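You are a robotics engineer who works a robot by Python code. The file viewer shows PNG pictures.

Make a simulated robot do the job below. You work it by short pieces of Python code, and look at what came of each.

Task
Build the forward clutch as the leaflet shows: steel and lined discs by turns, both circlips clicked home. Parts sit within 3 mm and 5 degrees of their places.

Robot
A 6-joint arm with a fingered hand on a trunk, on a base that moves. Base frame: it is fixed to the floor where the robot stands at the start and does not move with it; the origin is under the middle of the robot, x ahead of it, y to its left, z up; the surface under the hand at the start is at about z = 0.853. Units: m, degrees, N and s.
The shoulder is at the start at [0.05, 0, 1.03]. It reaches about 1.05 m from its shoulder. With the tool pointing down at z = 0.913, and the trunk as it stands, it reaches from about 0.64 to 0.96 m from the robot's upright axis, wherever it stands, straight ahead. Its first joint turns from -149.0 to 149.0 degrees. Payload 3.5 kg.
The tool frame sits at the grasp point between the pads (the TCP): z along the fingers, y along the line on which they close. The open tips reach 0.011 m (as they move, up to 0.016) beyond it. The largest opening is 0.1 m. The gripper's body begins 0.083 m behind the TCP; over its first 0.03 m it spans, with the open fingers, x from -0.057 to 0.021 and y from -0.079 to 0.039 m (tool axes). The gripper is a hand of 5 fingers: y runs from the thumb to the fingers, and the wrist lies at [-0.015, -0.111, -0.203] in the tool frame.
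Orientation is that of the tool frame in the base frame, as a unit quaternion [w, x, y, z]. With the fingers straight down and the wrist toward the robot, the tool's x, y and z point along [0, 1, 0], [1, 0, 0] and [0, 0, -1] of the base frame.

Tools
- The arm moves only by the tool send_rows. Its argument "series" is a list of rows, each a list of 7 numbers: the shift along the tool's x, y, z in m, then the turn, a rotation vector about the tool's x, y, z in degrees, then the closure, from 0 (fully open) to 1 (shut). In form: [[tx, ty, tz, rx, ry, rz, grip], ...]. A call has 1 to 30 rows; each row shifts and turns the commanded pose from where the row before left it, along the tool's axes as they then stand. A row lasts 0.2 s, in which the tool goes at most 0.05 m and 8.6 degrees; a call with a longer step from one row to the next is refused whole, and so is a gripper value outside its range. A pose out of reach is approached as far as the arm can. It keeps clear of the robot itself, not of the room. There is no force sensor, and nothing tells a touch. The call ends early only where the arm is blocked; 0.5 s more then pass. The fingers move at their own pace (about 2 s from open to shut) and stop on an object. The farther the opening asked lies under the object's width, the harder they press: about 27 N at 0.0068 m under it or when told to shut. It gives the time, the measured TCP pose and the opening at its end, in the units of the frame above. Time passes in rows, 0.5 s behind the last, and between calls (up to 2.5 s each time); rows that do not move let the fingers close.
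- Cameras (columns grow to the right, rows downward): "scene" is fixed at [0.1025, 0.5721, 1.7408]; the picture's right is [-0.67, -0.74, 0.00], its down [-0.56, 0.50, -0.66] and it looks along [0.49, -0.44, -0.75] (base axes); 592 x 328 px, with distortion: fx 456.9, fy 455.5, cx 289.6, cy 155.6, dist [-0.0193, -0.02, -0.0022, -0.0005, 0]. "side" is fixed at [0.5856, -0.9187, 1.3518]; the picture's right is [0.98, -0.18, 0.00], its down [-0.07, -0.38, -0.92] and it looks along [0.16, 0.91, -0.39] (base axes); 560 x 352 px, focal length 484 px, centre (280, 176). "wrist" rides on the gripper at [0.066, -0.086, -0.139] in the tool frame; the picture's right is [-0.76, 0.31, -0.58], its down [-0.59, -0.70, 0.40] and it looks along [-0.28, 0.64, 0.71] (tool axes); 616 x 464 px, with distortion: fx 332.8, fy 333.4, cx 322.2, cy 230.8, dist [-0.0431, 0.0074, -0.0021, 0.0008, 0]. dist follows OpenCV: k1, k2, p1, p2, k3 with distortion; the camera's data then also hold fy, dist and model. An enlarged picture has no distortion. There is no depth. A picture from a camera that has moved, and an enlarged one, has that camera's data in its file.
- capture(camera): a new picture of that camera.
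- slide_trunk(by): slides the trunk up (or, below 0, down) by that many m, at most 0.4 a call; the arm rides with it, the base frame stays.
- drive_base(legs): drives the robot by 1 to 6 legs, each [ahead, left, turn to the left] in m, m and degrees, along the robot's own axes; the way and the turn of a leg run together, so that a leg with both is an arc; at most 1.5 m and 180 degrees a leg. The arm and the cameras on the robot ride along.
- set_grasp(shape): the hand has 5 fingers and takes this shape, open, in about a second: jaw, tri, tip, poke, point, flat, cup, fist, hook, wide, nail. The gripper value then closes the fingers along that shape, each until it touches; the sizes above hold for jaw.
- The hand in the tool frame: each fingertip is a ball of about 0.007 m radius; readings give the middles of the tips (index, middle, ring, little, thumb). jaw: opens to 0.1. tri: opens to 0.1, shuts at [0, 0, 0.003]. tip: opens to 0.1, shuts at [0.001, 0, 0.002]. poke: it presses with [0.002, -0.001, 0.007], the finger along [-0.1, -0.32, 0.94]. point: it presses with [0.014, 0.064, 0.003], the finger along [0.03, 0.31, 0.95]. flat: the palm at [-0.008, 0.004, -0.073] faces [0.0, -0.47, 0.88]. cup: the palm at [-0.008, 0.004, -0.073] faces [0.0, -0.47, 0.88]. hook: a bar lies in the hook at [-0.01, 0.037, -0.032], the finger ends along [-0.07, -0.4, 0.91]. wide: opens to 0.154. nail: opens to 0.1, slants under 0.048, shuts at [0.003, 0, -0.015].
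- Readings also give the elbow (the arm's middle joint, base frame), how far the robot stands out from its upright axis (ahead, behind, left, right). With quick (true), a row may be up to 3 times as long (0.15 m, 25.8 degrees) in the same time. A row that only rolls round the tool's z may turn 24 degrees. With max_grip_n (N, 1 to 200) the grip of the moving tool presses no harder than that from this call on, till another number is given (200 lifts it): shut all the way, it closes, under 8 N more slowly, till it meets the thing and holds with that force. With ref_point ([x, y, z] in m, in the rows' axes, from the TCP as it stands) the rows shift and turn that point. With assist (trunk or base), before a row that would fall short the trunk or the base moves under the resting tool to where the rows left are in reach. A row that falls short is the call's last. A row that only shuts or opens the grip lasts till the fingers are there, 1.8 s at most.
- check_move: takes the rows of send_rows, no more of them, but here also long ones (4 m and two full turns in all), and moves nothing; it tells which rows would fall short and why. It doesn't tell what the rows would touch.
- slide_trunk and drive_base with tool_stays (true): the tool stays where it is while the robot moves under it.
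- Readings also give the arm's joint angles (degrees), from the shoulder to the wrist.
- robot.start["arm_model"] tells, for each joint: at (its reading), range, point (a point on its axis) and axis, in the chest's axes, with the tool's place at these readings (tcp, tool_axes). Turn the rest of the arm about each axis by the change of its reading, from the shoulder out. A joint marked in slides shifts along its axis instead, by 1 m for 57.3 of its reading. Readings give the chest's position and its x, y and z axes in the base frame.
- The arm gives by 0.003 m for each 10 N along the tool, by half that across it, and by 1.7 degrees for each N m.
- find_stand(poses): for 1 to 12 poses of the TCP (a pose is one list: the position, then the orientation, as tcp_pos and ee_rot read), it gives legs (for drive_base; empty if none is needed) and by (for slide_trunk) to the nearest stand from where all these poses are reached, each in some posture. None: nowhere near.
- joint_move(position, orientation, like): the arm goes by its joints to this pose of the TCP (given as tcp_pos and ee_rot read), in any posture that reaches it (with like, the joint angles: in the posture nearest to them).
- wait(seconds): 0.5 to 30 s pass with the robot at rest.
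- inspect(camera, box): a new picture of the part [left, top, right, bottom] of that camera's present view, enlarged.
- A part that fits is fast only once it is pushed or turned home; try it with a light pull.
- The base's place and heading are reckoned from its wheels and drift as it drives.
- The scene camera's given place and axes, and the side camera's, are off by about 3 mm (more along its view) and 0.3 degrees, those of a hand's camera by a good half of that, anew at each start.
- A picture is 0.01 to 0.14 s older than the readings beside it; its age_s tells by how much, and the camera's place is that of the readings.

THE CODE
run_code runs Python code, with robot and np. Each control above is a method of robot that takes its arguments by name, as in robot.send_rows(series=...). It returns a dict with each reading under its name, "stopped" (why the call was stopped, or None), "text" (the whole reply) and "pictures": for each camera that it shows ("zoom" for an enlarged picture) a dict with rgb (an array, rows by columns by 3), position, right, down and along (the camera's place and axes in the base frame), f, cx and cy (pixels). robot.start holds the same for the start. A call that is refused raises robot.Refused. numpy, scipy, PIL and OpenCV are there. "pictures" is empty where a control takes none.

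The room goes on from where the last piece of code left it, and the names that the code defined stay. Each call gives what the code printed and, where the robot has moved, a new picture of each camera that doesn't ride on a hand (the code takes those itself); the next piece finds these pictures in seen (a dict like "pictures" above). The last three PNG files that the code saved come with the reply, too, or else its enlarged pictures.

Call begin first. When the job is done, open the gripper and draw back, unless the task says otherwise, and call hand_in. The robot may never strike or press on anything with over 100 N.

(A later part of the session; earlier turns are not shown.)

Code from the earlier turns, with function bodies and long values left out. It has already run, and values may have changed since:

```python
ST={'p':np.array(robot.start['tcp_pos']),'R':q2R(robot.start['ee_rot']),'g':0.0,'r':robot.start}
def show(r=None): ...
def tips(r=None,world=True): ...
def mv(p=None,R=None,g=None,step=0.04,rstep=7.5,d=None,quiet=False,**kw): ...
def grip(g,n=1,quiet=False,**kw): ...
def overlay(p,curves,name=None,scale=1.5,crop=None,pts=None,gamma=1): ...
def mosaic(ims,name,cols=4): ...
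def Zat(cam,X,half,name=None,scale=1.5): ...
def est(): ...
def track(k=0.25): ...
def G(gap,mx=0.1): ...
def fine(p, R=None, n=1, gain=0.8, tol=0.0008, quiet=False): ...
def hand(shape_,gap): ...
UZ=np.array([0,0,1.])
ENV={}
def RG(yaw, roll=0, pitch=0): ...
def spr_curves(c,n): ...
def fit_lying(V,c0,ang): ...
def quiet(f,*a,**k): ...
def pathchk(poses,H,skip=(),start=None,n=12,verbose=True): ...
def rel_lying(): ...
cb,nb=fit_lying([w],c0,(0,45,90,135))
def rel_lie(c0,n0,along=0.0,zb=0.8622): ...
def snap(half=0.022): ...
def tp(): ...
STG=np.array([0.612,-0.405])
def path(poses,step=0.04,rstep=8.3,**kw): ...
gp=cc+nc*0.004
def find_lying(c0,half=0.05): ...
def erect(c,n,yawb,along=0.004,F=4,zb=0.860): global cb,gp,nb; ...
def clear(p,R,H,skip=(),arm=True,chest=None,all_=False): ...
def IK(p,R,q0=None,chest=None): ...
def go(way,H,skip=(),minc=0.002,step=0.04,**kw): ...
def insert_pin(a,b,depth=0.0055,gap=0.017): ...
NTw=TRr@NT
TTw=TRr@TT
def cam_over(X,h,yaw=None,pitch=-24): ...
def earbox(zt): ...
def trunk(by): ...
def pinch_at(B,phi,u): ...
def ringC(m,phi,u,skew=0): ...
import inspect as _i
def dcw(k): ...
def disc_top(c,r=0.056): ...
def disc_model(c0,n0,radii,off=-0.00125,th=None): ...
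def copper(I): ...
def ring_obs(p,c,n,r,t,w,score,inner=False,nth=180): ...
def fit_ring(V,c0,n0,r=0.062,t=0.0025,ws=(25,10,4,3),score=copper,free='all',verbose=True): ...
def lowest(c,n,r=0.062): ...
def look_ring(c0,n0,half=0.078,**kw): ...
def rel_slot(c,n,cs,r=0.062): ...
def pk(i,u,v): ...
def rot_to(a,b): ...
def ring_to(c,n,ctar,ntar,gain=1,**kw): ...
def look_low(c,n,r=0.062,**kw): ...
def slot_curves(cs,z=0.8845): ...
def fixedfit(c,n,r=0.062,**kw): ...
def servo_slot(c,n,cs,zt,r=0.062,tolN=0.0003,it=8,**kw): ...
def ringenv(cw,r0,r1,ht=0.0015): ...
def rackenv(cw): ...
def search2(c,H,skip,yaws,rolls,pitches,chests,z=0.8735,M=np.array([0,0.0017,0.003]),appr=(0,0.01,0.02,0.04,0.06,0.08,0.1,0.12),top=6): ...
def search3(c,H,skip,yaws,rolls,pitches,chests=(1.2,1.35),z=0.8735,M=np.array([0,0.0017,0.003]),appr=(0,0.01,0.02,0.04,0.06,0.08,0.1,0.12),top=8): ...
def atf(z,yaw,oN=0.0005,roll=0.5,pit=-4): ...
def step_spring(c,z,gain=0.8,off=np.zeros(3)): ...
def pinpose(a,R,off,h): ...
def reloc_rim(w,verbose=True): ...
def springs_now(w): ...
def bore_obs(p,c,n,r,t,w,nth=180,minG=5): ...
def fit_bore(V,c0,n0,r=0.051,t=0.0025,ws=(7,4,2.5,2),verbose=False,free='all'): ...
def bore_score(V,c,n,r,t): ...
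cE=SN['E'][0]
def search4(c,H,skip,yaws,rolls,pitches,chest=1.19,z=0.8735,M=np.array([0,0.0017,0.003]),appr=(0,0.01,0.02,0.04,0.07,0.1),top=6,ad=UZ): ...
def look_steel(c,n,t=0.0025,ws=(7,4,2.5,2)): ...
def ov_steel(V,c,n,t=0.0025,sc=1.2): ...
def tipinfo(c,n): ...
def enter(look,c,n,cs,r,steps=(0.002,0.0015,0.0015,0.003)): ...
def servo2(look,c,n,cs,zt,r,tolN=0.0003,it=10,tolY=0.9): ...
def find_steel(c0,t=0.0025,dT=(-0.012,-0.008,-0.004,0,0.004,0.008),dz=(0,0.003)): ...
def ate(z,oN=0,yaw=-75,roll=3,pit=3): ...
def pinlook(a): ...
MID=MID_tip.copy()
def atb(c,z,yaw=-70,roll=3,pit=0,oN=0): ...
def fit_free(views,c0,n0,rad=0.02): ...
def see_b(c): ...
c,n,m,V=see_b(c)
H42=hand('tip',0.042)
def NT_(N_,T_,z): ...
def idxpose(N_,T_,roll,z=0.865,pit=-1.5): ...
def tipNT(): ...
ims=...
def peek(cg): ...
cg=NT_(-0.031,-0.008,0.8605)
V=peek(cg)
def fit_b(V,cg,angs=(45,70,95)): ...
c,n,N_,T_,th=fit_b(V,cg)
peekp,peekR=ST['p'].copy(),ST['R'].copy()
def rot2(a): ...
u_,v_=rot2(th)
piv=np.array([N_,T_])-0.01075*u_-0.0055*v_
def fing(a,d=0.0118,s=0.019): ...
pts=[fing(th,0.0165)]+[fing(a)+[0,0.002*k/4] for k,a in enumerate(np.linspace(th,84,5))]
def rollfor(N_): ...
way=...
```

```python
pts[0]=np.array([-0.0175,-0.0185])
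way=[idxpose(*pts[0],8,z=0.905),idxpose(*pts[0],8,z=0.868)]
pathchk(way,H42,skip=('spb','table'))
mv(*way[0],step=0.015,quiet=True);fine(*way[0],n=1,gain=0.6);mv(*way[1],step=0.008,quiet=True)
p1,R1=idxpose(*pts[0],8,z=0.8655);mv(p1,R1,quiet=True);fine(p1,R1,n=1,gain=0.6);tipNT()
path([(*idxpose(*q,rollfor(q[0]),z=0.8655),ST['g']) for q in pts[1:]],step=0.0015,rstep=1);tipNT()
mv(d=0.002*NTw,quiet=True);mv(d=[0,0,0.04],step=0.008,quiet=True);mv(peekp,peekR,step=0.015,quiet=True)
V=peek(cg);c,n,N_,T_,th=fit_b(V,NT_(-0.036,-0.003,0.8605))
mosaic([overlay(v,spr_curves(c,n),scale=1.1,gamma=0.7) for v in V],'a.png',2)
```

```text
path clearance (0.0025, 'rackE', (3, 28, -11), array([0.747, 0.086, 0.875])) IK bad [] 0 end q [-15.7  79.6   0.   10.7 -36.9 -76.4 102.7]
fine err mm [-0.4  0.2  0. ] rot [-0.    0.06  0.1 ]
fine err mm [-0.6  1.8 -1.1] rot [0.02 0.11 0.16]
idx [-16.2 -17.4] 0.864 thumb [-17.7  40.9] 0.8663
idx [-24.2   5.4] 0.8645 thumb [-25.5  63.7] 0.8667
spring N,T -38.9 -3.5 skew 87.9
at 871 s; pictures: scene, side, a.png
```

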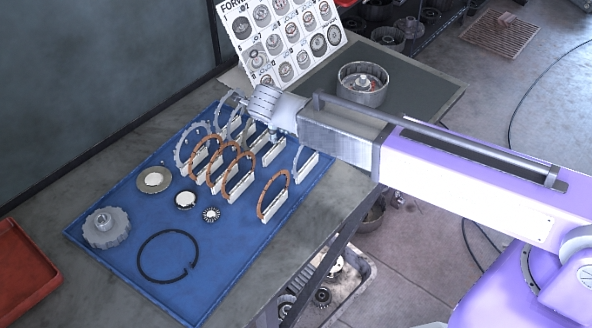

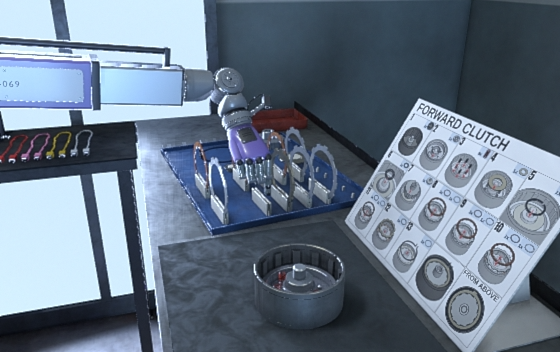

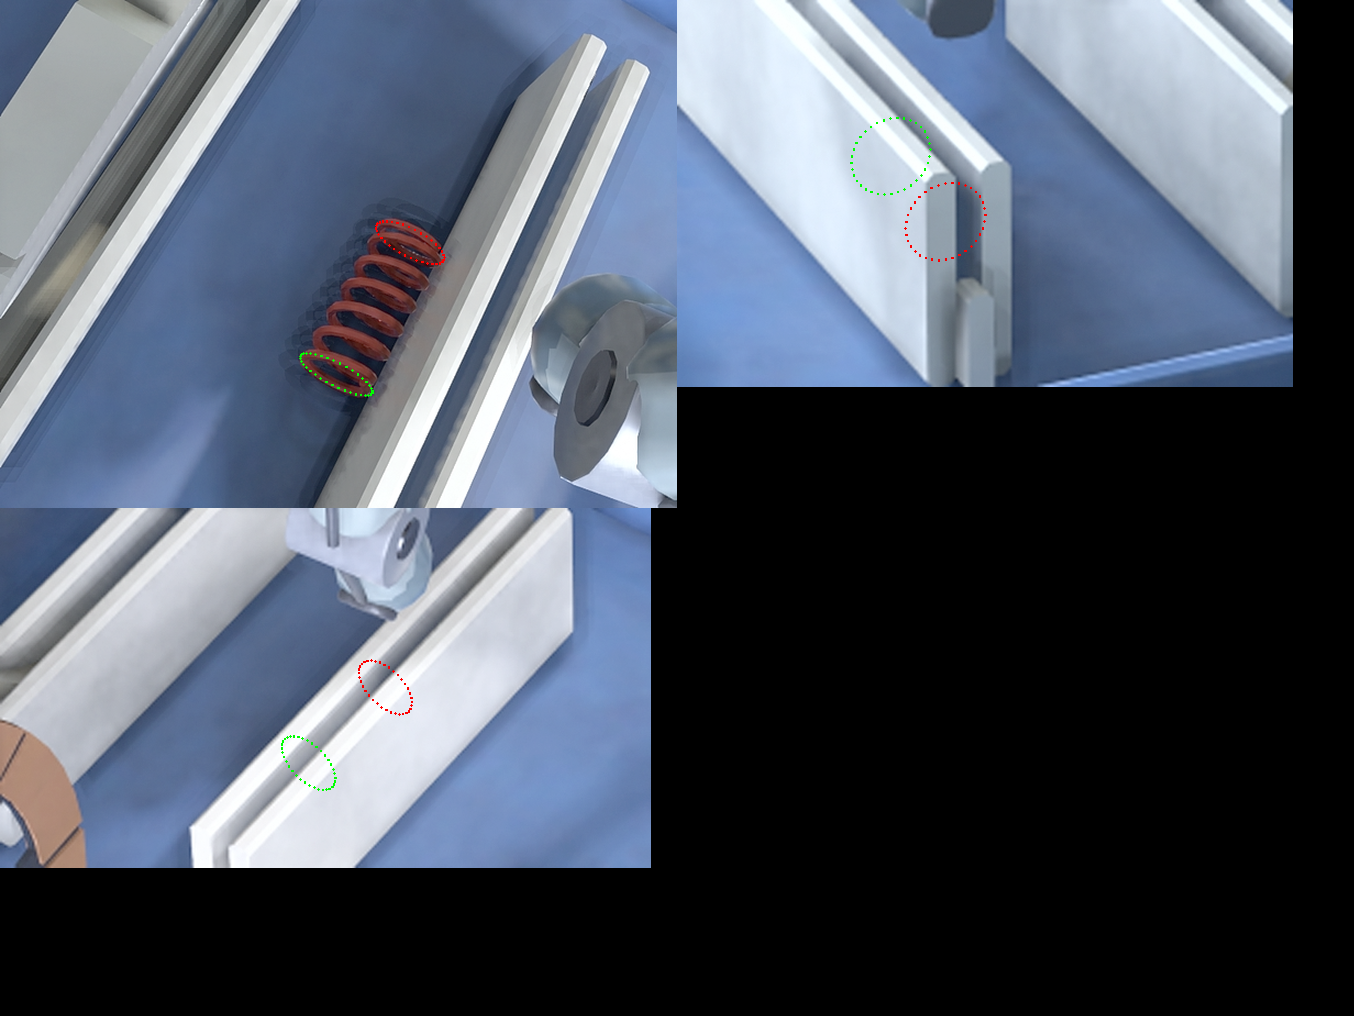

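```python
cb_,nb_=c.copy(),n.copy();grip(G(0.032),2,quiet=True);H32=hand('tip',0.032)
def bpose(N_,z,roll=-6,T_=T_):
    R=RG(-76.3,roll,0);return NT_(N_,T_,z)-R@MID,R
for roll in (-4,-6,-8): print(roll,clear(*bpose(-0.0362,0.8643,roll),H32,skip=('spb','table'),all_=True)[:3])
way=[bpose(-0.036,0.905,-3),bpose(-0.034,0.893,-3),bpose(-0.0345,0.875,-5),bpose(-0.0358,0.867,-6)]
pathchk(way,H32,skip=('spb','table'))
mv(*way[0],step=0.015,quiet=True);fine(*way[0],n=1,gain=0.6)
mv(*way[1],step=0.008,quiet=True);fine(*way[1],n=1,gain=0.6);tipNT()
mv(*way[2],step=0.005,quiet=True);tipNT();mv(*way[3],step=0.003,quiet=True);tipNT();show()
V=[Zat('wrist',cb_,0.03),Zat('side',cb_,0.025)]
mosaic([overlay(v,spr_curves(cb_,nb_),scale=1.2,pts=tips()[[0,4]],gamma=0.7) for v in V],'a.png',2)
```

```text
-4 [(0.0001, 'rackS2', (0, -33, -17)), (0.0097, 'E', (3, -22, -106)), (0.0161, 'chockS2', (1, 23, 3))]
-6 [(0.0002, 'rackS2', (0, -23, 3)), (0.0059, 'E', (3, -22, -106)), (0.0153, 'rackE', (4, 25, -23))]
-8 [(0.0002, 'rackS2', (0, -23, 3)), (0.0022, 'E', (3, -22, -106)), (0.0144, 'rackE', (4, 25, -23))]
path clearance (0.0006, 'rackS2', (0, -23, 3), array([0.733, 0.069, 0.87 ])) IK bad [] 0 end q [-15.   80.    0.   12.4 -36.9 -87.5  93.4]
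fine err mm [-0.9 -0.2  0.6] rot [ 0.04 -0.26 -0.23]
fine err mm [ 2.1 -0.8 -0.3] rot [ 0.01 -0.23  0.3 ]
idx [-32.8 -26.9] 0.8925 thumb [-32.8  18.4] 0.893
idx [-33.9 -26.1] 0.8738 thumb [-34.   19.2] 0.8742
idx [-35.6 -26. ] 0.8653 thumb [-35.7  19.3] 0.8657
t 876.7 tcp [0.7342 0.0684 0.8683] err mm [ 1.3 -0.2 -1.7] rot err [-0.1 -0.1  0.3] gap 0.0347 J [-15.0, 80.0, 0.0, 12.4, -36.9, -87.3, 93.2] stopped None
at 877 s; pictures: scene, side, a.png
```

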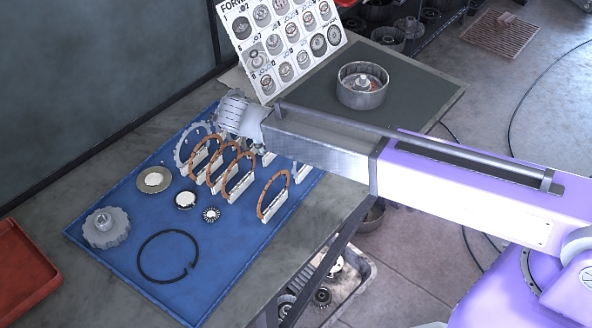

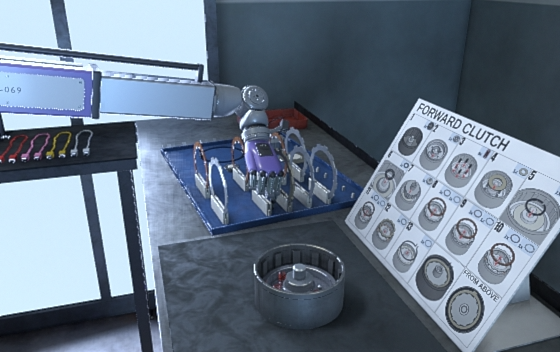

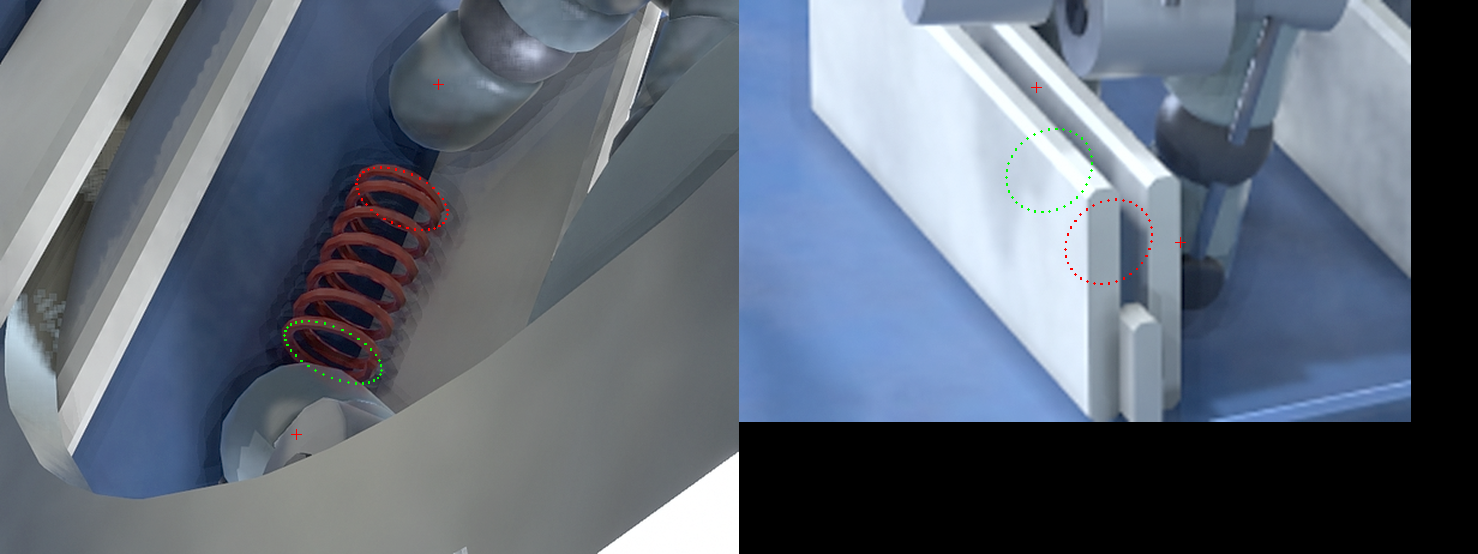

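```python
mv(d=-0.0013*NTw+[0,0,-0.0017],step=0.001,quiet=True);tipNT()
for i in range(4):
    grip(1,n=1,max_grip_n=4,quiet=True);tp();T=tips(world=False)
    if T[0,1]-T[4,1]<0.034: break
tipNT();i0=overlay(Zat('wrist',cb_,0.03),[],scale=1,gamma=0.7)
mv(d=0.005*NTw+[0,0,0.003],step=0.002,quiet=True);tp();tipNT()
V=[Zat('wrist',cb_+0.005*NTw,0.03),Zat('side',cb_,0.025)]
mosaic([i0]+[overlay(v,[],scale=1.,pts=tips()[[0,4]],gamma=0.7) for v in V],'a.png',3)
```

```text
idx [-37.3 -22.5] 0.8647 thumb [-34.9  12.9] 0.8667
878.5 gap 0.0219 idx [ 0.8 17.8  4.3] thumb [  0.8 -17.    1.6] mid [ -7.7 -14.9 -39.9]
878.8 gap 0.025 idx [-0.2 16.6  3. ] thumb [  1.  -16.9   2.2] mid [ -8.5 -13.8 -41. ]
idx [-37.7 -21.6] 0.8651 thumb [-36.6  11.9] 0.8657
879.9 gap 0.0242 idx [ 0.8 15.1  3.4] thumb [  1.1 -12.7   2.1] mid [ -8.5 -13.8 -41. ]
idx [-31.7 -19.7] 0.8676 thumb [-31.4   8.1] 0.8688
at 880 s; pictures: scene, side, a.png
```

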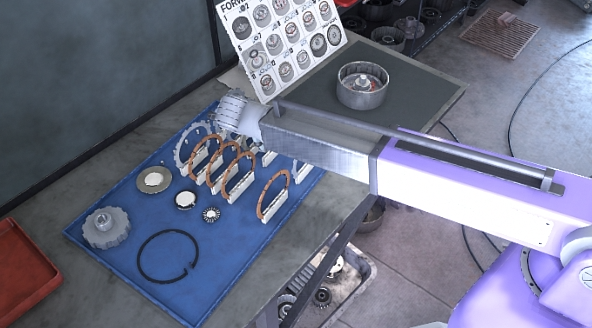

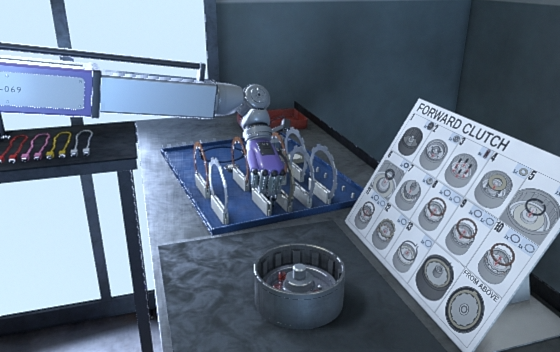

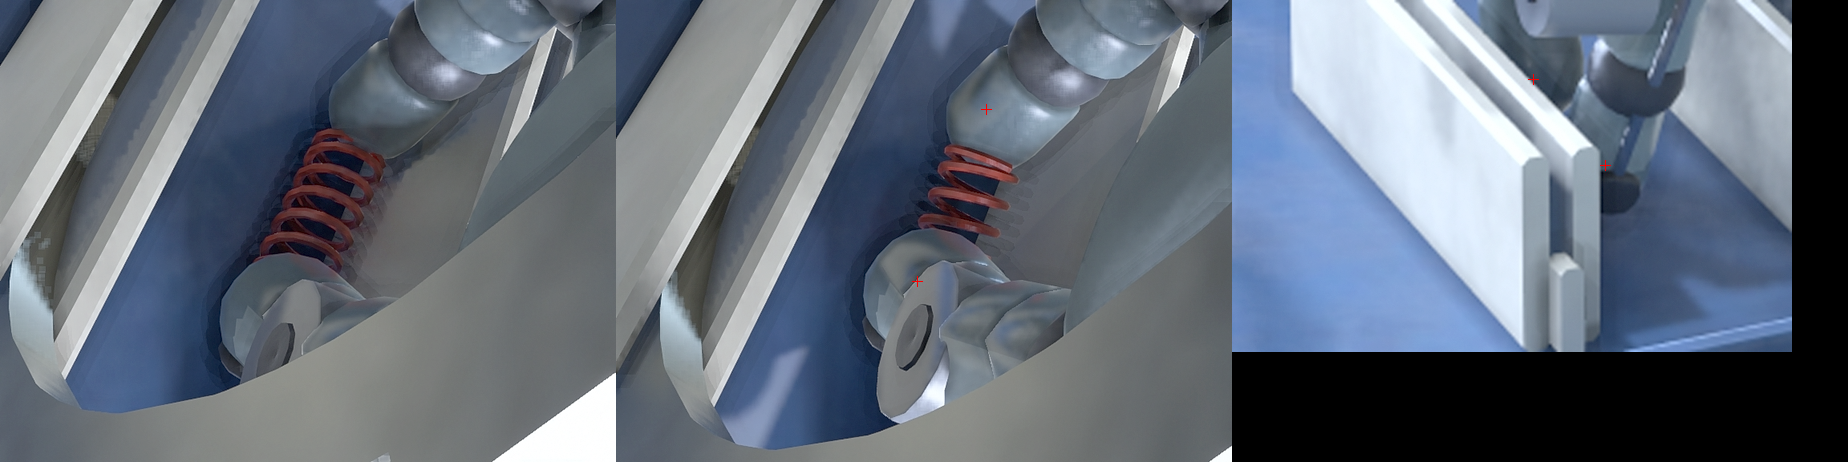

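```python
ENV.pop('spb',None);H22=hand('tip',0.016)
mv(d=[0,0,0.02],step=0.005,quiet=True);tp()
R1=RG(-76.3,0,0);go([(NT_(-0.031,-0.04,0.892),R1),(NT_(-0.035,-0.12,0.892),R1),(np.array([0.72,-0.11,0.885]),R1)],H22,step=0.02);track();tp()
m=ST['mp']+ST['mR']@MID
V=[Zat('wrist',m,0.03),Zat('side',m,0.025)]
mosaic([overlay(v,[],scale=1.1,pts=tips()[[0,4]],gamma=0.8) for v in V],'a.png',2)
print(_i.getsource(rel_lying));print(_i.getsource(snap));print(STG)
```

```text
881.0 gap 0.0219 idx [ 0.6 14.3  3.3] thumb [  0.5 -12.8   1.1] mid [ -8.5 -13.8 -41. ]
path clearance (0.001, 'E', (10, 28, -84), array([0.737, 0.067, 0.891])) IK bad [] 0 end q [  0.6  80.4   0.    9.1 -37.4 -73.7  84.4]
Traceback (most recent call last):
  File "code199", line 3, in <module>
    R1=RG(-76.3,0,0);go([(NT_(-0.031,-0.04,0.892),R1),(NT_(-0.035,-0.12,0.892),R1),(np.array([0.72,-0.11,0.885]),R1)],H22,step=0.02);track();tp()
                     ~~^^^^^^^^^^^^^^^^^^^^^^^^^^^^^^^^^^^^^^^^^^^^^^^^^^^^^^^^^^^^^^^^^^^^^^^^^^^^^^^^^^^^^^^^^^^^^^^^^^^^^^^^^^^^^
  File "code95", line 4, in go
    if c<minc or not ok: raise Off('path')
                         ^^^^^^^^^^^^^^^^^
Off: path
at 881 s; pictures: scene, side
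```

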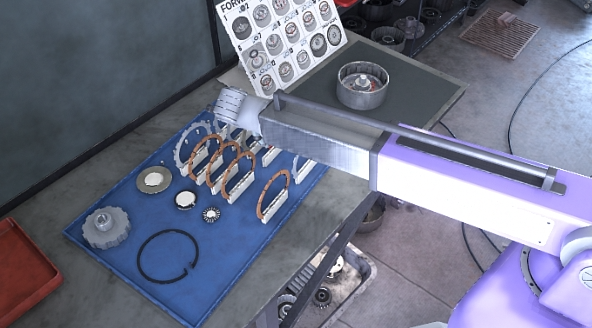

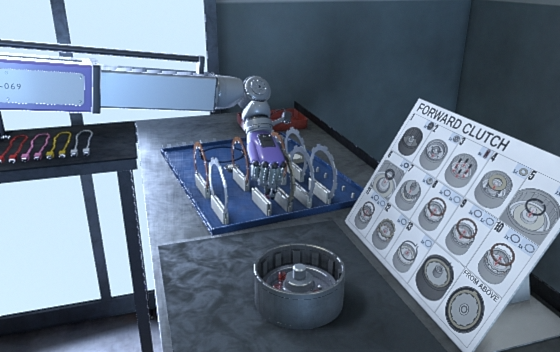

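```python
m0=ST['p']+ST['R']@MID;mv(m0-R1@MID,R1,rstep=3,quiet=True)
go([(NT_(-0.031,-0.04,0.892),R1),(NT_(-0.035,-0.12,0.892),R1),(np.array([0.72,-0.11,0.885]),R1)],H22,step=0.02);track();tp()
m=ST['mp']+ST['mR']@MID
V=[Zat('wrist',m,0.03),Zat('side',m,0.025)]
mosaic([overlay(v,[],scale=1.1,pts=tips()[[0,4]],gamma=0.8) for v in V],'a.png',2)
print(STG)
```

```text
path clearance (0.0048, 'rackS2', (0, -15, 3), array([0.737, 0.067, 0.891])) IK bad [] 0 end q [  0.6  80.4   0.    9.1 -37.4 -73.7  84.4]
885.5 gap 0.0215 idx [ 0.6 14.3  3.3] thumb [ -0.6 -12.9   0.9] mid [ -8.5 -13.8 -41. ]
[ 0.612 -0.405]
at 886 s; pictures: scene, side, a.png
```

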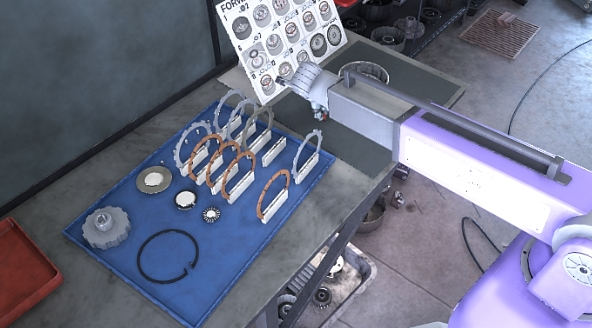

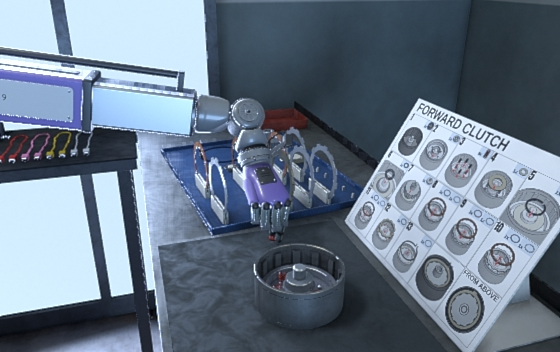

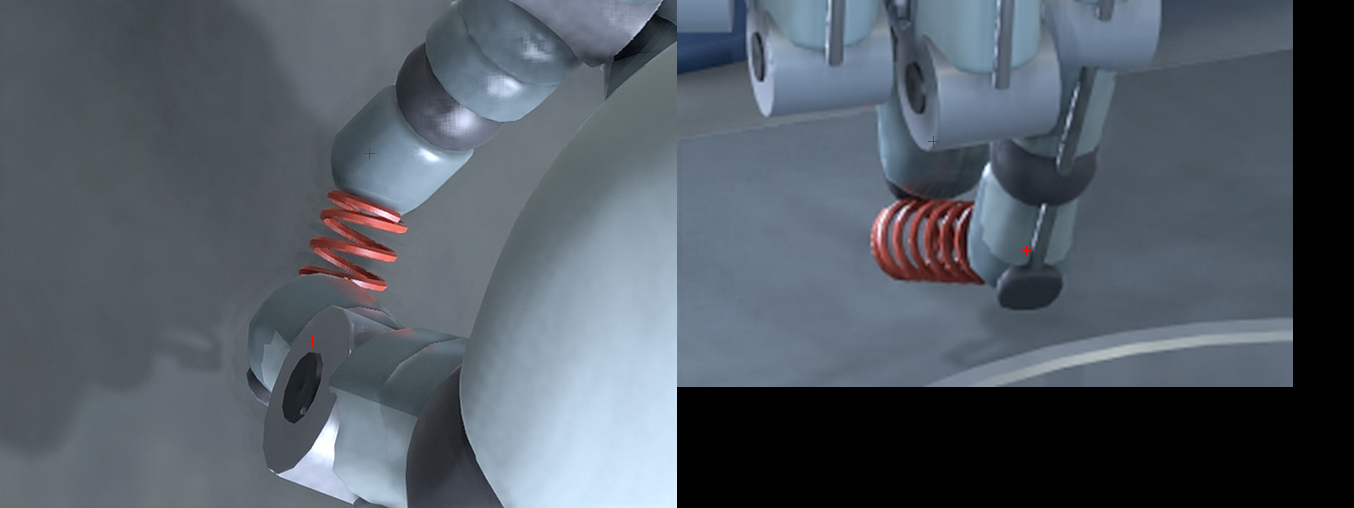

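```python
w=est();m=w['tcp']+w['Rt']@MID
mv(d=[0,0,0.8665-m[2]],step=0.004,quiet=True);tp()
grip(G(0.038),n=2,max_grip_n=200,quiet=True);tp();mv(d=[0,0,0.03],step=0.01,quiet=True)
c,n,w=find_lying(np.r_[m[:2],0.8605]);overlay(w,spr_curves(c,n),'a.png',1.2)
# where can it be stood up? check the roll sweep for several places and spring directions
def erect_check(xy,yawb,chest):
    H=hand('tip',0.02);res=[];q=ST['r']['joint angles']
    for roll,z in ((-55,0.89),(-55,0.86),(-25,0.872),(5,0.872),(35,0.871),(35,0.895)):
        R=RG(yawb,roll);p=np.r_[xy,z]-R@MID;q,ok=IK(p,R,q,chest=[0,0,chest]);res.append((ok,clear(p,R,H,skip=('table',),chest=[0,0,chest])[:2],q[5]))
    return all(r[0] for r in res),min(r[1] for r in res),min(r[2] for r in res)
for ch in (1.19,1.03):
  for xy in (c[:2],(0.66,-0.13),STG):
    print(ch,np.round(xy,3),[(yb,erect_check(xy,yb,ch)) for yb in (-9,10,30)])
```

```text
886.7 gap 0.0222 idx [ 0.6 14.3  3.3] thumb [  0.7 -11.4   0. ] mid [ -8.5 -13.8 -41. ]
892.1 gap 0.0314 idx [ 0.6 26.2  4.4] thumb [ -0.2 -27.8   3. ] mid [ -7.8 -12.3 -31.4]
lying [ 0.7196 -0.1116  0.8605] 119.8 0.25
1.19 [ 0.72  -0.112] [(-9, (True, (-0.0295, 'S1'), np.float64(-58.7))), (10, (True, (-0.032, 'S1'), np.float64(-68.0))), (30, (True, (0.0061, 'S1'), np.float64(-83.5)))]
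1.19 [ 0.66 -0.13] [(-9, (True, (-0.0178, 'S1'), np.float64(-56.9))), (10, (True, (-0.0083, 'wall'), np.float64(-70.5))), (30, (False, (-0.0059, 'wall'), np.float64(-85.7)))]
1.19 [ 0.612 -0.405] [(-9, (True, (0.0128, 'wall'), np.float64(-73.8))), (10, (True, (0.031, 'wall'), np.float64(-88.0))), (30, (False, (0.0536, 'wall'), np.float64(21.1)))]
1.03 [ 0.72  -0.112] [(-9, (True, (-0.0295, 'S1'), np.float64(-65.4))), (10, (True, (-0.032, 'S1'), np.float64(-77.4))), (30, (True, (0.0061, 'S1'), np.float64(-92.0)))]
1.03 [ 0.66 -0.13] [(-9, (True, (-0.0178, 'S1'), np.float64(-66.2))), (10, (False, (-0.0083, 'wall'), np.float64(-80.4))), (30, (False, (-0.0059, 'wall'), np.float64(-94.8)))]
1.03 [ 0.612 -0.405] [(-9, (True, (0.0128, 'wall'), np.float64(-82.6))), (10, (True, (0.031, 'wall'), np.float64(-96.2))), (30, (False, (0.0536, 'wall'), np.float64(31.2)))]
at 896 s; pictures: scene, side, a.png
```

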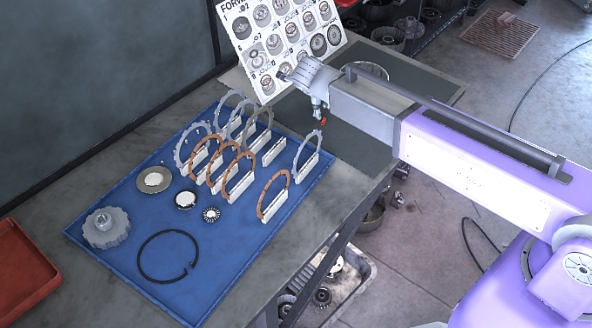

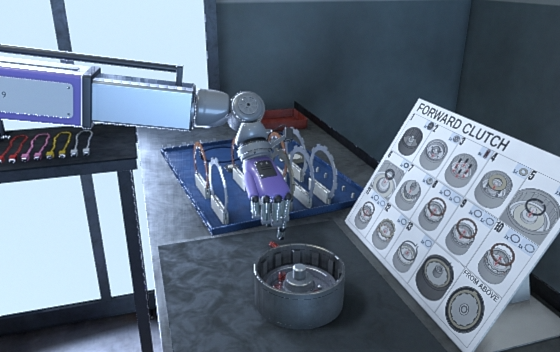

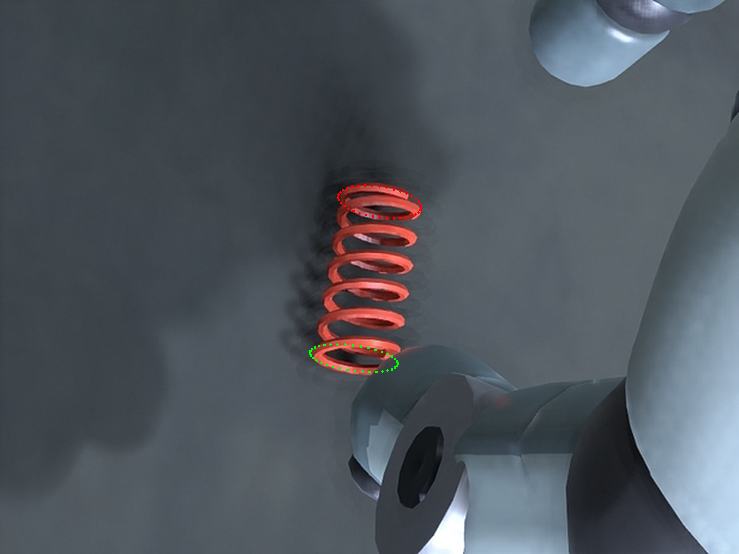

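```python
H=hand('tip',0.02);gp_=c+n*0.004
for roll,z in ((-55,0.95),(-55,0.89),(-55,0.86),(-40,0.872),(-25,0.872),(5,0.872),(35,0.871),(35,0.895)):
    R=RG(29.8,roll);p=np.r_[gp_[:2],z]-R@MID;print(roll,z,clear(p,R,H,skip=(),all_=True)[:3],IK(p,R))
R_=RG(29.8,-55);pg=np.r_[gp_[:2],0.86]-R_@MID
way=[(np.array([0.72,-0.13,0.98]),RG(-20,0)),(np.array([0.72,-0.125,0.98]),RG(29.8,-30)),(pg+[0,0,0.09],R_),(pg+[0,0,0.03],R_)]
pathchk([(ST['p']+[0,0,0.08],ST['R'])]+way,H)
```

```text
-55 0.95 [(0.0471, 'S1', (3, -22, -106)), (0.0862, 'E', (10, 28, -84)), (0.0876, 'table', (0, 17, 3))] (array([  2.9,  77. ,   0. ,   1.5, -41.6, -19.8, -20.4]), True)
-55 0.89 [(0.0146, 'S1', (-15, -64, -142)), (0.0276, 'table', (0, 17, 3)), (0.0452, 'rimF', (66, -88, -146))] (array([  2.9,  70.6,   0. ,   2.4, -57. , -15.6,  -4.3]), True)
-55 0.86 [(-0.0024, 'table', (0, 17, 3)), (0.0043, 'S1', (-15, -64, -142)), (0.0221, 'rimF', (66, -88, -146))] (array([  2.9,  67.5,   0. ,   3.1, -67.1, -14.1,   6.2]), True)
-40 0.872 [(0.0096, 'table', (0, 17, 3)), (0.0339, 'S1', (-15, -64, -142)), (0.0578, 'rimR', (8, 26, -61))] (array([  6.6,  73.3,   0. ,   3.3,  -8.8, -21.3, -43.6]), True)
-25 0.872 [(0.0097, 'table', (1, 17, 3)), (0.0484, 'S1', (66, -88, -146)), (0.0719, 'rimR', (6, 24, -41))] (array([ 10.6,  76.6,   0. ,   4.6,  13.7, -34.3, -57.3]), True)
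5 0.872 [(0.0097, 'table', (0, -17, 3)), (0.0524, 'wall', (-36, -10, -49)), (0.0561, 'ribs', (-39, -4, -49))] (array([ 18.1,  79.1,   0. ,   8.6,  34.6, -60.3, -58.8]), True)
35 0.871 [(0.008, 'wall', (-39, -14, -101)), (0.0085, 'table', (0, -17, 3)), (0.0177, 'ribs', (-39, -14, -101))] (array([ 23.5,  76.7,   0. ,  13.4,  49.8, -81.8, -51.2]), True)
35 0.895 [(0.0272, 'wall', (-41, -6, -97)), (0.0325, 'table', (0, -17, 3)), (0.0374, 'ribs', (-44, 2, -93))] (array([ 23.5,  78.6,   0. ,  13.1,  49.6, -83.1, -49.7]), True)
path clearance (0.0146, 'S1', (-15, -64, -142), array([ 0.717, -0.106,  0.892])) IK bad [] 0 end q [  2.9  70.6   0.    2.4 -57.  -15.6  -4.3]
at 896 s; pictures: none, as the robot has not moved
```

```python
grip(G(0.032),2,quiet=True)
R=RG(-60.2,-8,2.5);mv(np.r_[c[:2],0.88]-R@MID,R,step=0.01,quiet=True);track()
e,w,c,n=rel_lie(c,n,zb=0.868);mv(d=e*[0.8,0.8,1],step=0.004,quiet=True)
for i in range(3):
    e,w,c,n=rel_lie(c,n,zb=0.8638)
    if np.linalg.norm(e[:2])<0.0008 and abs(e[2])<0.0008: break
    mv(d=e*[0.6,0.6,0.8],step=0.002,quiet=True)
for i in range(4):
    grip(1,n=1,max_grip_n=4,quiet=True);tp();T=tips(world=False)
    if T[0,1]-T[4,1]<0.032: break
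mv(d=[0,0,0.008],step=0.003,quiet=True);tp()
m=ST['mp']+ST['mR']@MID
V=[Zat('wrist',m,0.025),Zat('side',m,0.025),Zat('scene',m,0.025)]
mosaic([overlay(v,[],scale=1.,pts=tips()[[0,4]],gamma=0.8) for v in V],'a.png',3)
```

```text
goal-pinch mm [ -0.3   1.4 -11.5] axis 121.3
goal-pinch mm [-0.1  1.1 -5.2] axis 120.8
goal-pinch mm [ 0.7 -1.4 -0.9] axis 120.9
goal-pinch mm [-1.   0.6 -0.4] axis 123.6
903.6 gap 0.0234 idx [ 1.2 17.3  2.6] thumb [  0.  -17.6   3.2] mid [ -7.4 -14.  -39.2]
904.0 gap 0.0227 idx [ 1.2 17.3  2.6] thumb [  0.  -17.6   3.2] mid [ -7.9 -15.6 -42.2]
904.3 gap 0.0227 idx [ 1.2 17.3  2.6] thumb [  0.  -17.6   3.2] mid [ -7.4 -14.8 -44.6]
904.6 gap 0.0227 idx [ 1.2 17.3  2.6] thumb [  0.  -17.6   3.2] mid [ -7.4 -14.8 -44.6]
905.6 gap 0.0227 idx [ 1.2 17.3  2.6] thumb [  0.  -17.6   3.2] mid [ -7.4 -14.8 -44.6]
at 906 s; pictures: scene, side, a.png
```

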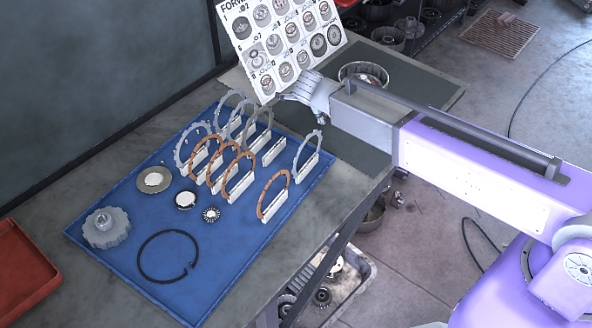

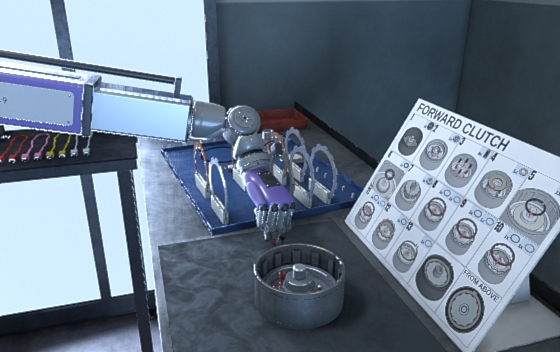

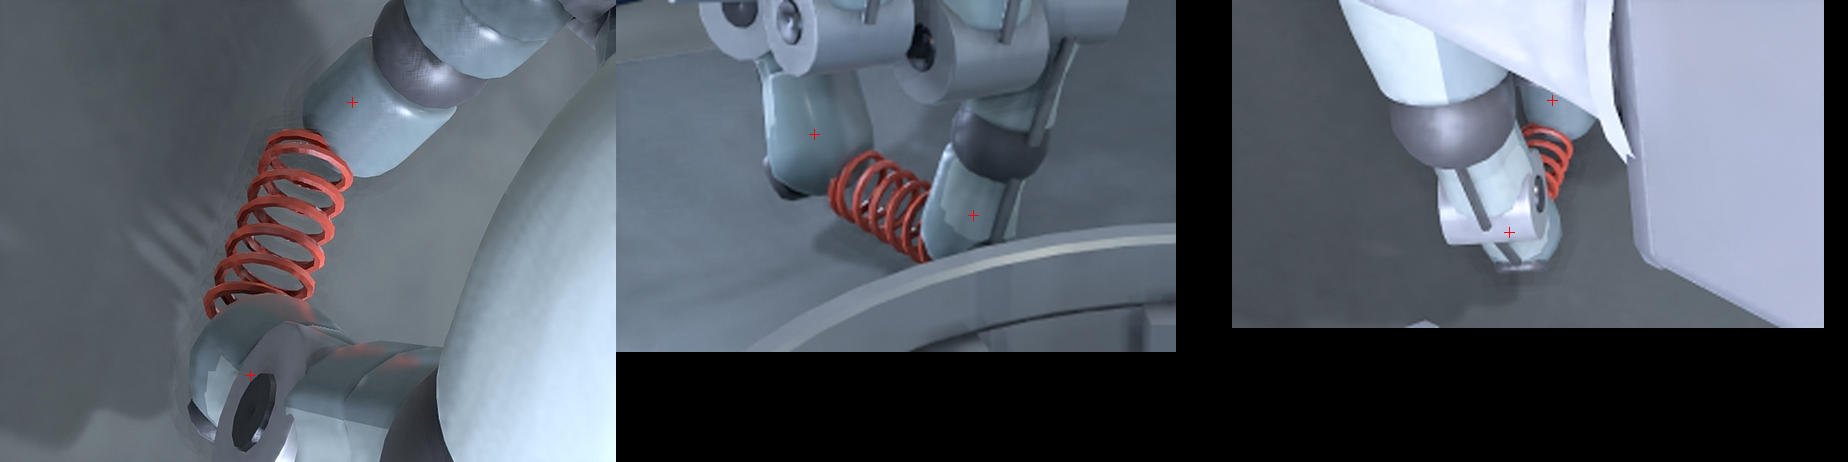

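```python
H22=hand('tip',0.022)
def low(xy,yaw,z=0.876): R=RG(yaw,-8,2.5);return np.r_[xy,z]-R@MID,R
go([low((0.645,-0.16),-70),low((0.61,-0.28),-85),low(STG,-98)],H22,step=0.03);track();tp()
w=est();m=w['tcp']+w['Rt']@MID
mv(d=[0,0,0.8645-m[2]],step=0.003,quiet=True)
grip(G(0.036),n=2,max_grip_n=200,quiet=True);tp();mv(d=[0,0,0.03],step=0.01,quiet=True)
c,n,w=find_lying(np.r_[STG,0.8605]);overlay(w,spr_curves(c,n),'a.png',1.2)
yawb=np.degrees(np.arctan2(n[1],n[0]))%180-90;n=np.array([np.cos(np.radians(yawb+90)),np.sin(np.radians(yawb+90)),0]);print(yawb)
for ch in (1.19,1.03):
  q=None
  for roll,z in ((-55,0.89),(-55,0.86),(-25,0.872),(5,0.872),(35,0.871)):
    R=RG(yawb,roll);p=np.r_[(c+n*0.004)[:2],z]-R@MID;q,ok=IK(p,R,q,chest=[0,0,ch]);print(ch,roll,z,clear(p,R,H,skip=('table',),chest=[0,0,ch]),q,ok)
```

```text
path clearance (0.0085, 'table', (0, -18, 3), array([ 0.713, -0.114,  0.875])) IK bad [] 0 end q [ 26.   79.9   0.   10.8 -40.9 -77.1  78. ]
910.5 gap 0.023 idx [ 0.4 16.6  3.3] thumb [  0.7 -16.2   3.2] mid [ -7.4 -14.8 -44.6]
913.6 gap 0.0371 idx [ 0.6 20.6  3. ] thumb [ -0.8 -23.7   2.1] mid [ -7.4 -14.8 -44.6]
lying [ 0.6132 -0.4051  0.8605] -97.3 0.13
-7.2828633375922465
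1.19 -55 0.89 (0.014, 'wall', (10, 28, -84)) [ 25.7  72.2   0.    4.2 -65.4 -28.3   9.6] True
1.19 -55 0.86 (0.0105, 'wall', (10, 28, -84)) [ 25.7  69.3   0.    4.8 -70.5 -27.2  15.4] True
1.19 -25 0.872 (0.0405, 'wall', (10, 28, -84)) [ 34.1  77.4   0.    5.4  -3.  -33.8 -33.5] True
1.19 5 0.872 (0.0725, 'wall', (6, 24, -48)) [ 43.   79.5   0.    8.4  30.2 -54.1 -46.5] True
1.19 35 0.871 (0.079, 'wall', (0, 17, 3)) [ 49.7  76.8   0.   12.4  50.8 -73.6 -44.2] True
1.03 -55 0.89 (0.014, 'wall', (10, 28, -84)) [ 25.7  89.    0.    2.7 -44.2 -38.2 -15.6] True
1.03 -55 0.86 (0.0105, 'wall', (10, 28, -84)) [ 25.7  85.7   0.    2.8 -47.3 -36.  -11.7] True
1.03 -25 0.872 (0.0405, 'wall', (10, 28, -84)) [ 34.1  93.6   0.    4.7  -2.2 -50.  -34.6] True
1.03 5 0.872 (0.0725, 'wall', (6, 24, -48)) [ 43.   94.2   0.    7.9  26.2 -67.2 -38.5] True
1.03 35 0.871 (0.079, 'wall', (0, 17, 3)) [ 49.7  90.1   0.   11.3  48.7 -82.3 -33.9] True
at 915 s; pictures: scene, side, a.png
```

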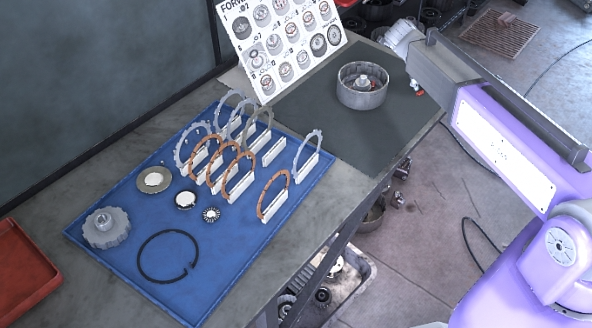

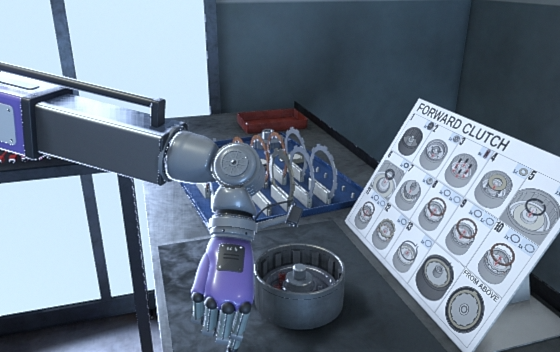

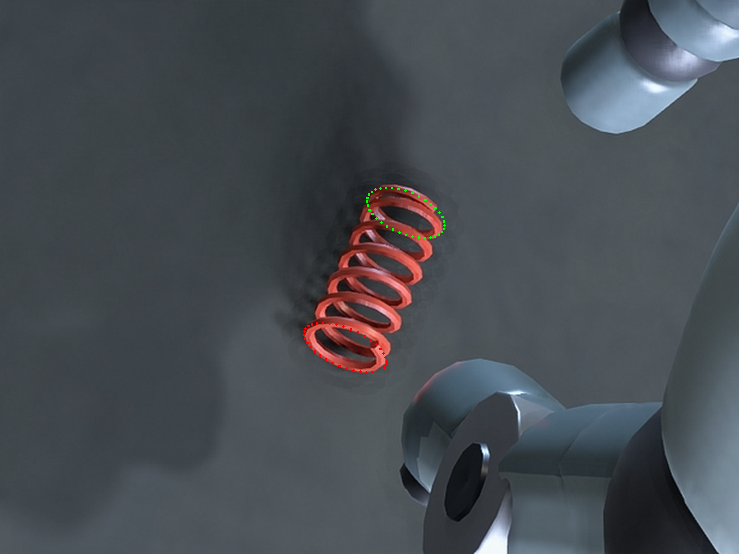

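```python
grip(G(0.045),1,quiet=True);grip(G(0.02),2,quiet=True);tp()
go([(np.array([0.62,-0.40,1.0]),RG(-90,0)),(np.array([0.62,-0.39,1.13]),RG(-30,0))],H)
trunk(1.03-ST['r']['chest position'][2]);track()
R_=RG(yawb,-55);pg=np.r_[(c+n*0.004)[:2],0.86]-R_@MID
go([(pg+[0,0,0.10],R_),(pg+[0,0,0.04],R_)],H);track();show()
w=Zat('wrist',c,0.035);overlay(w,spr_curves(c,n),'a.png',1.2);
```

```text
922.2 gap 0.0196 idx [ 0.4 17.5  4.6] thumb [ -0.3 -18.2   3.1] mid [ -8.7 -12.3 -31.9]
path clearance (0.039, 'table', (0, -17, 3), array([ 0.613, -0.405,  0.905])) IK bad [] 0 end q [ 36.6 103.4   0.    6.8   4.3 -66.6  -7.1]
[0.0001, 0.0001, 1.0304] None
t 929.2 tcp [ 0.619  -0.3892  0.965 ] err mm [-1.   0.8 -0.9] rot err [-0.1  0.1  0.3] gap 0.0197 J [36.6, 103.2, 0.0, 6.7, 4.4, -66.6, -7.3] stopped None
path clearance (0.0204, 'wall', (10, 28, -84), array([ 0.614, -0.399,  0.902])) IK bad [] 0 end q [ 25.7  90.    0.    2.7 -43.3 -39.  -16.7]
t 932.0 tcp [ 0.6132 -0.3989  0.9013] err mm [-0.8  0.  -0.6] rot err [0.1 0.1 0.1] gap 0.0197 J [25.9, 89.9, 0.0, 2.6, -42.9, -38.7, -17.2] stopped None
at 932 s; pictures: scene, side, a.png
```

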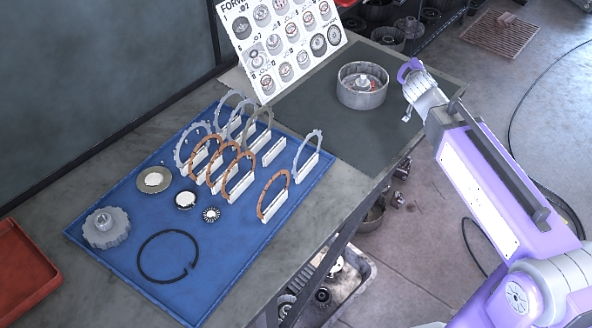

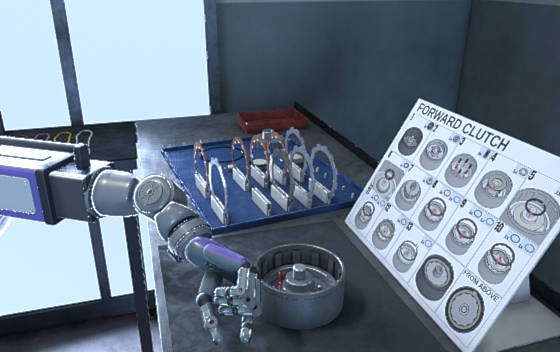

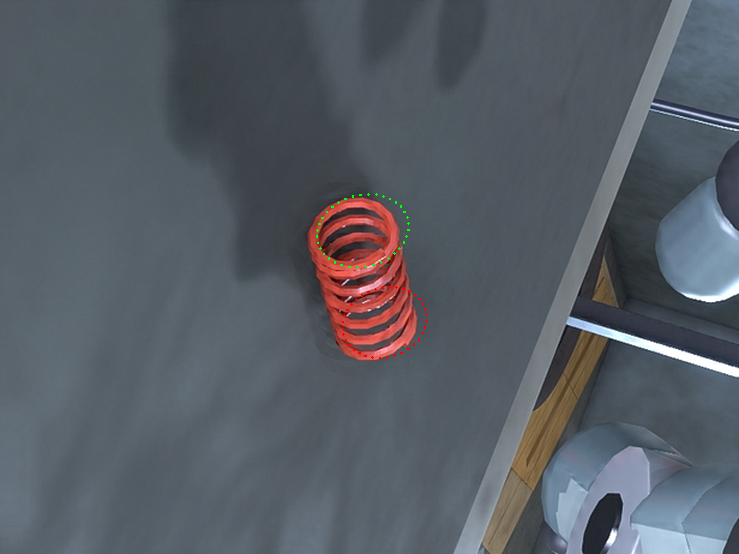

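```python
erect(c,n,yawb)
```

```text
shift [-2.3019  1.596   0.8669] pinch-goal mm [ 0.8 -2.6  2.3]
shift [-2.3276  1.2885  0.2692] pinch-goal mm [ 0.3 -1.7  0.6]
936.2 gap 0.0124 idx [ 0.8 14.5  3. ] thumb [-0.6 -8.9  3.9] mid [ -8.8 -11.1 -32.7]
938.5 gap 0.0 idx [2.  7.5 1.9] thumb [ 0.9 -6.6  3.3] mid [ -8.8 -12.1 -34.2]
939.7 gap 0.0255 idx [ 0.  18.7  4.1] thumb [  0.5 -19.9   3.4] mid [ -8.6 -12.1 -32.2]
t 941.0 tcp [ 0.6105 -0.4027  0.8949] err mm [-0.4 -0.4 -1.7] rot err [-0.1  0.2 -0. ] gap 0.0255 J [49.9, 91.9, 0.0, 11.1, 48.3, -83.6, -32.7] stopped None
at 941 s; pictures: scene, side, a.png
```

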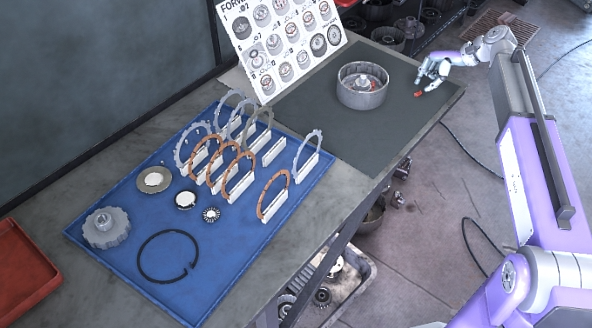

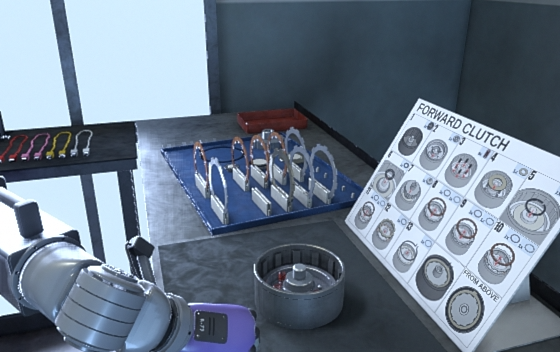

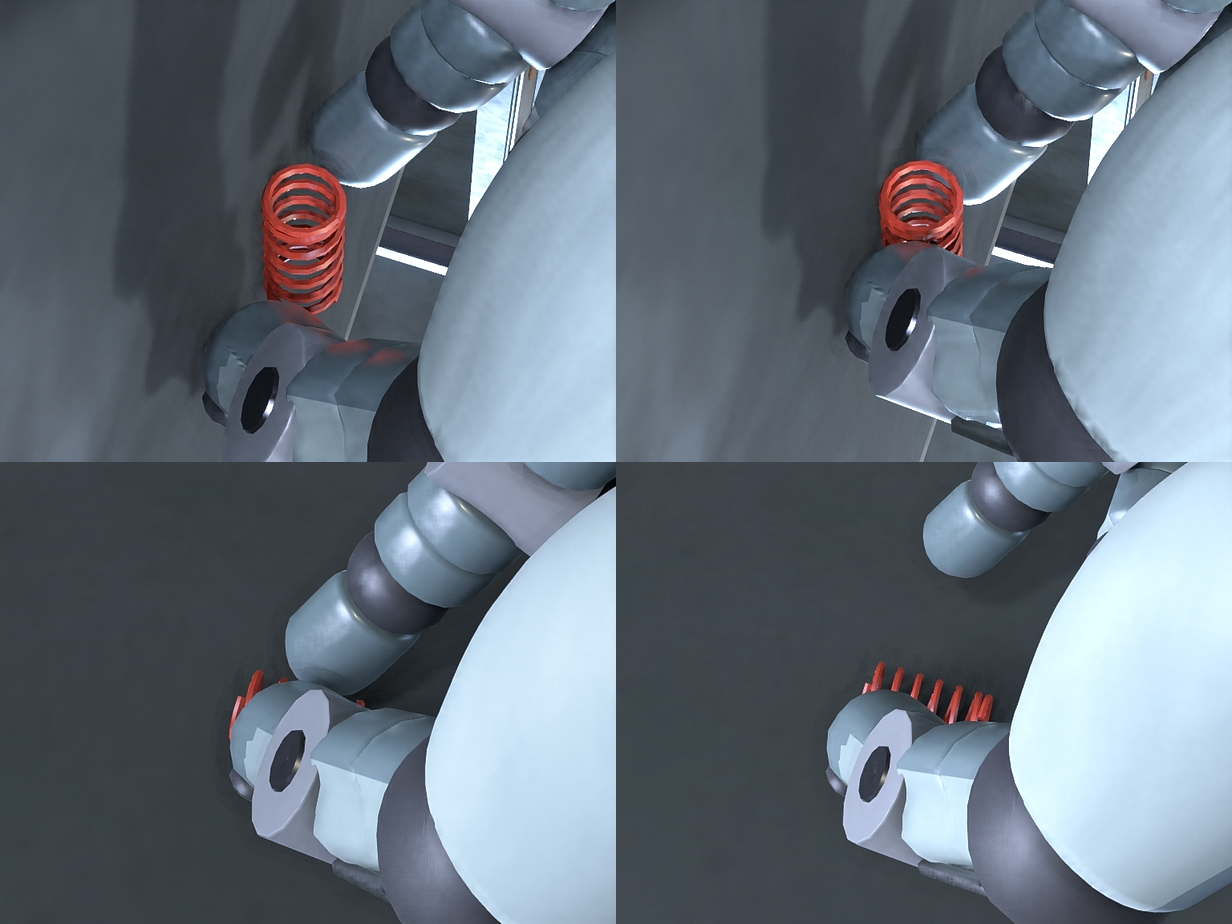

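```python
def erect_prep(c0):
    global cb,nb,gp,yawb
    mv(d=[0,0,0.02],quiet=True);grip(G(0.04),1,max_grip_n=200,quiet=True)
    R=RG(-7,0);mv(np.r_[c0[:2],0.91]+[0.0,-0.01,0]-R@MID,R,quiet=True);track()
    c,n,w=find_lying(np.r_[c0[:2],0.8605]);yawb=np.degrees(np.arctan2(n[1],n[0]))%180-90
    n=np.array([np.cos(np.radians(yawb+90)),np.sin(np.radians(yawb+90)),0]);return c,n,w
def erect_close(c,n,along=0.004,F=4,z1=0.8630):
    global cb,nb,gp
    cb,nb=c,n;gp=c+n*along;gp[2]=z1
    R_=RG(yawb,-55);pg=gp-R_@MID
    grip(G(0.018),n=2,quiet=True)
    go([(pg+[0,0,0.035],R_),(pg+[0,0,0.015],R_)],H,step=0.02);track()
    m,w,x=quiet(rel_lying);mv(d=gp+[0,0,0.005]-m,step=0.005,quiet=True)
    for i in range(3):
        m,w,x=rel_lying();e=gp-m
        if abs(e[2])<0.0007 and abs(e@np.cross(n,UZ))<0.001: break
        mv(d=e*[0.7,0.7,0.8],step=0.003,quiet=True)
    for i in range(5):
        grip(1,n=1,max_grip_n=F,quiet=True);tp();T=tips(world=False)
        if T[0,1]-T[4,1]<0.0228: break
c,n,w=erect_prep(c);print(yawb)
overlay(w,spr_curves(c,n),'a.png',1.2);
```

```text
lying [ 0.6127 -0.4005  0.8605] 83.8 0.1
-6.185760982118111
at 944 s; pictures: scene, side, a.png
```

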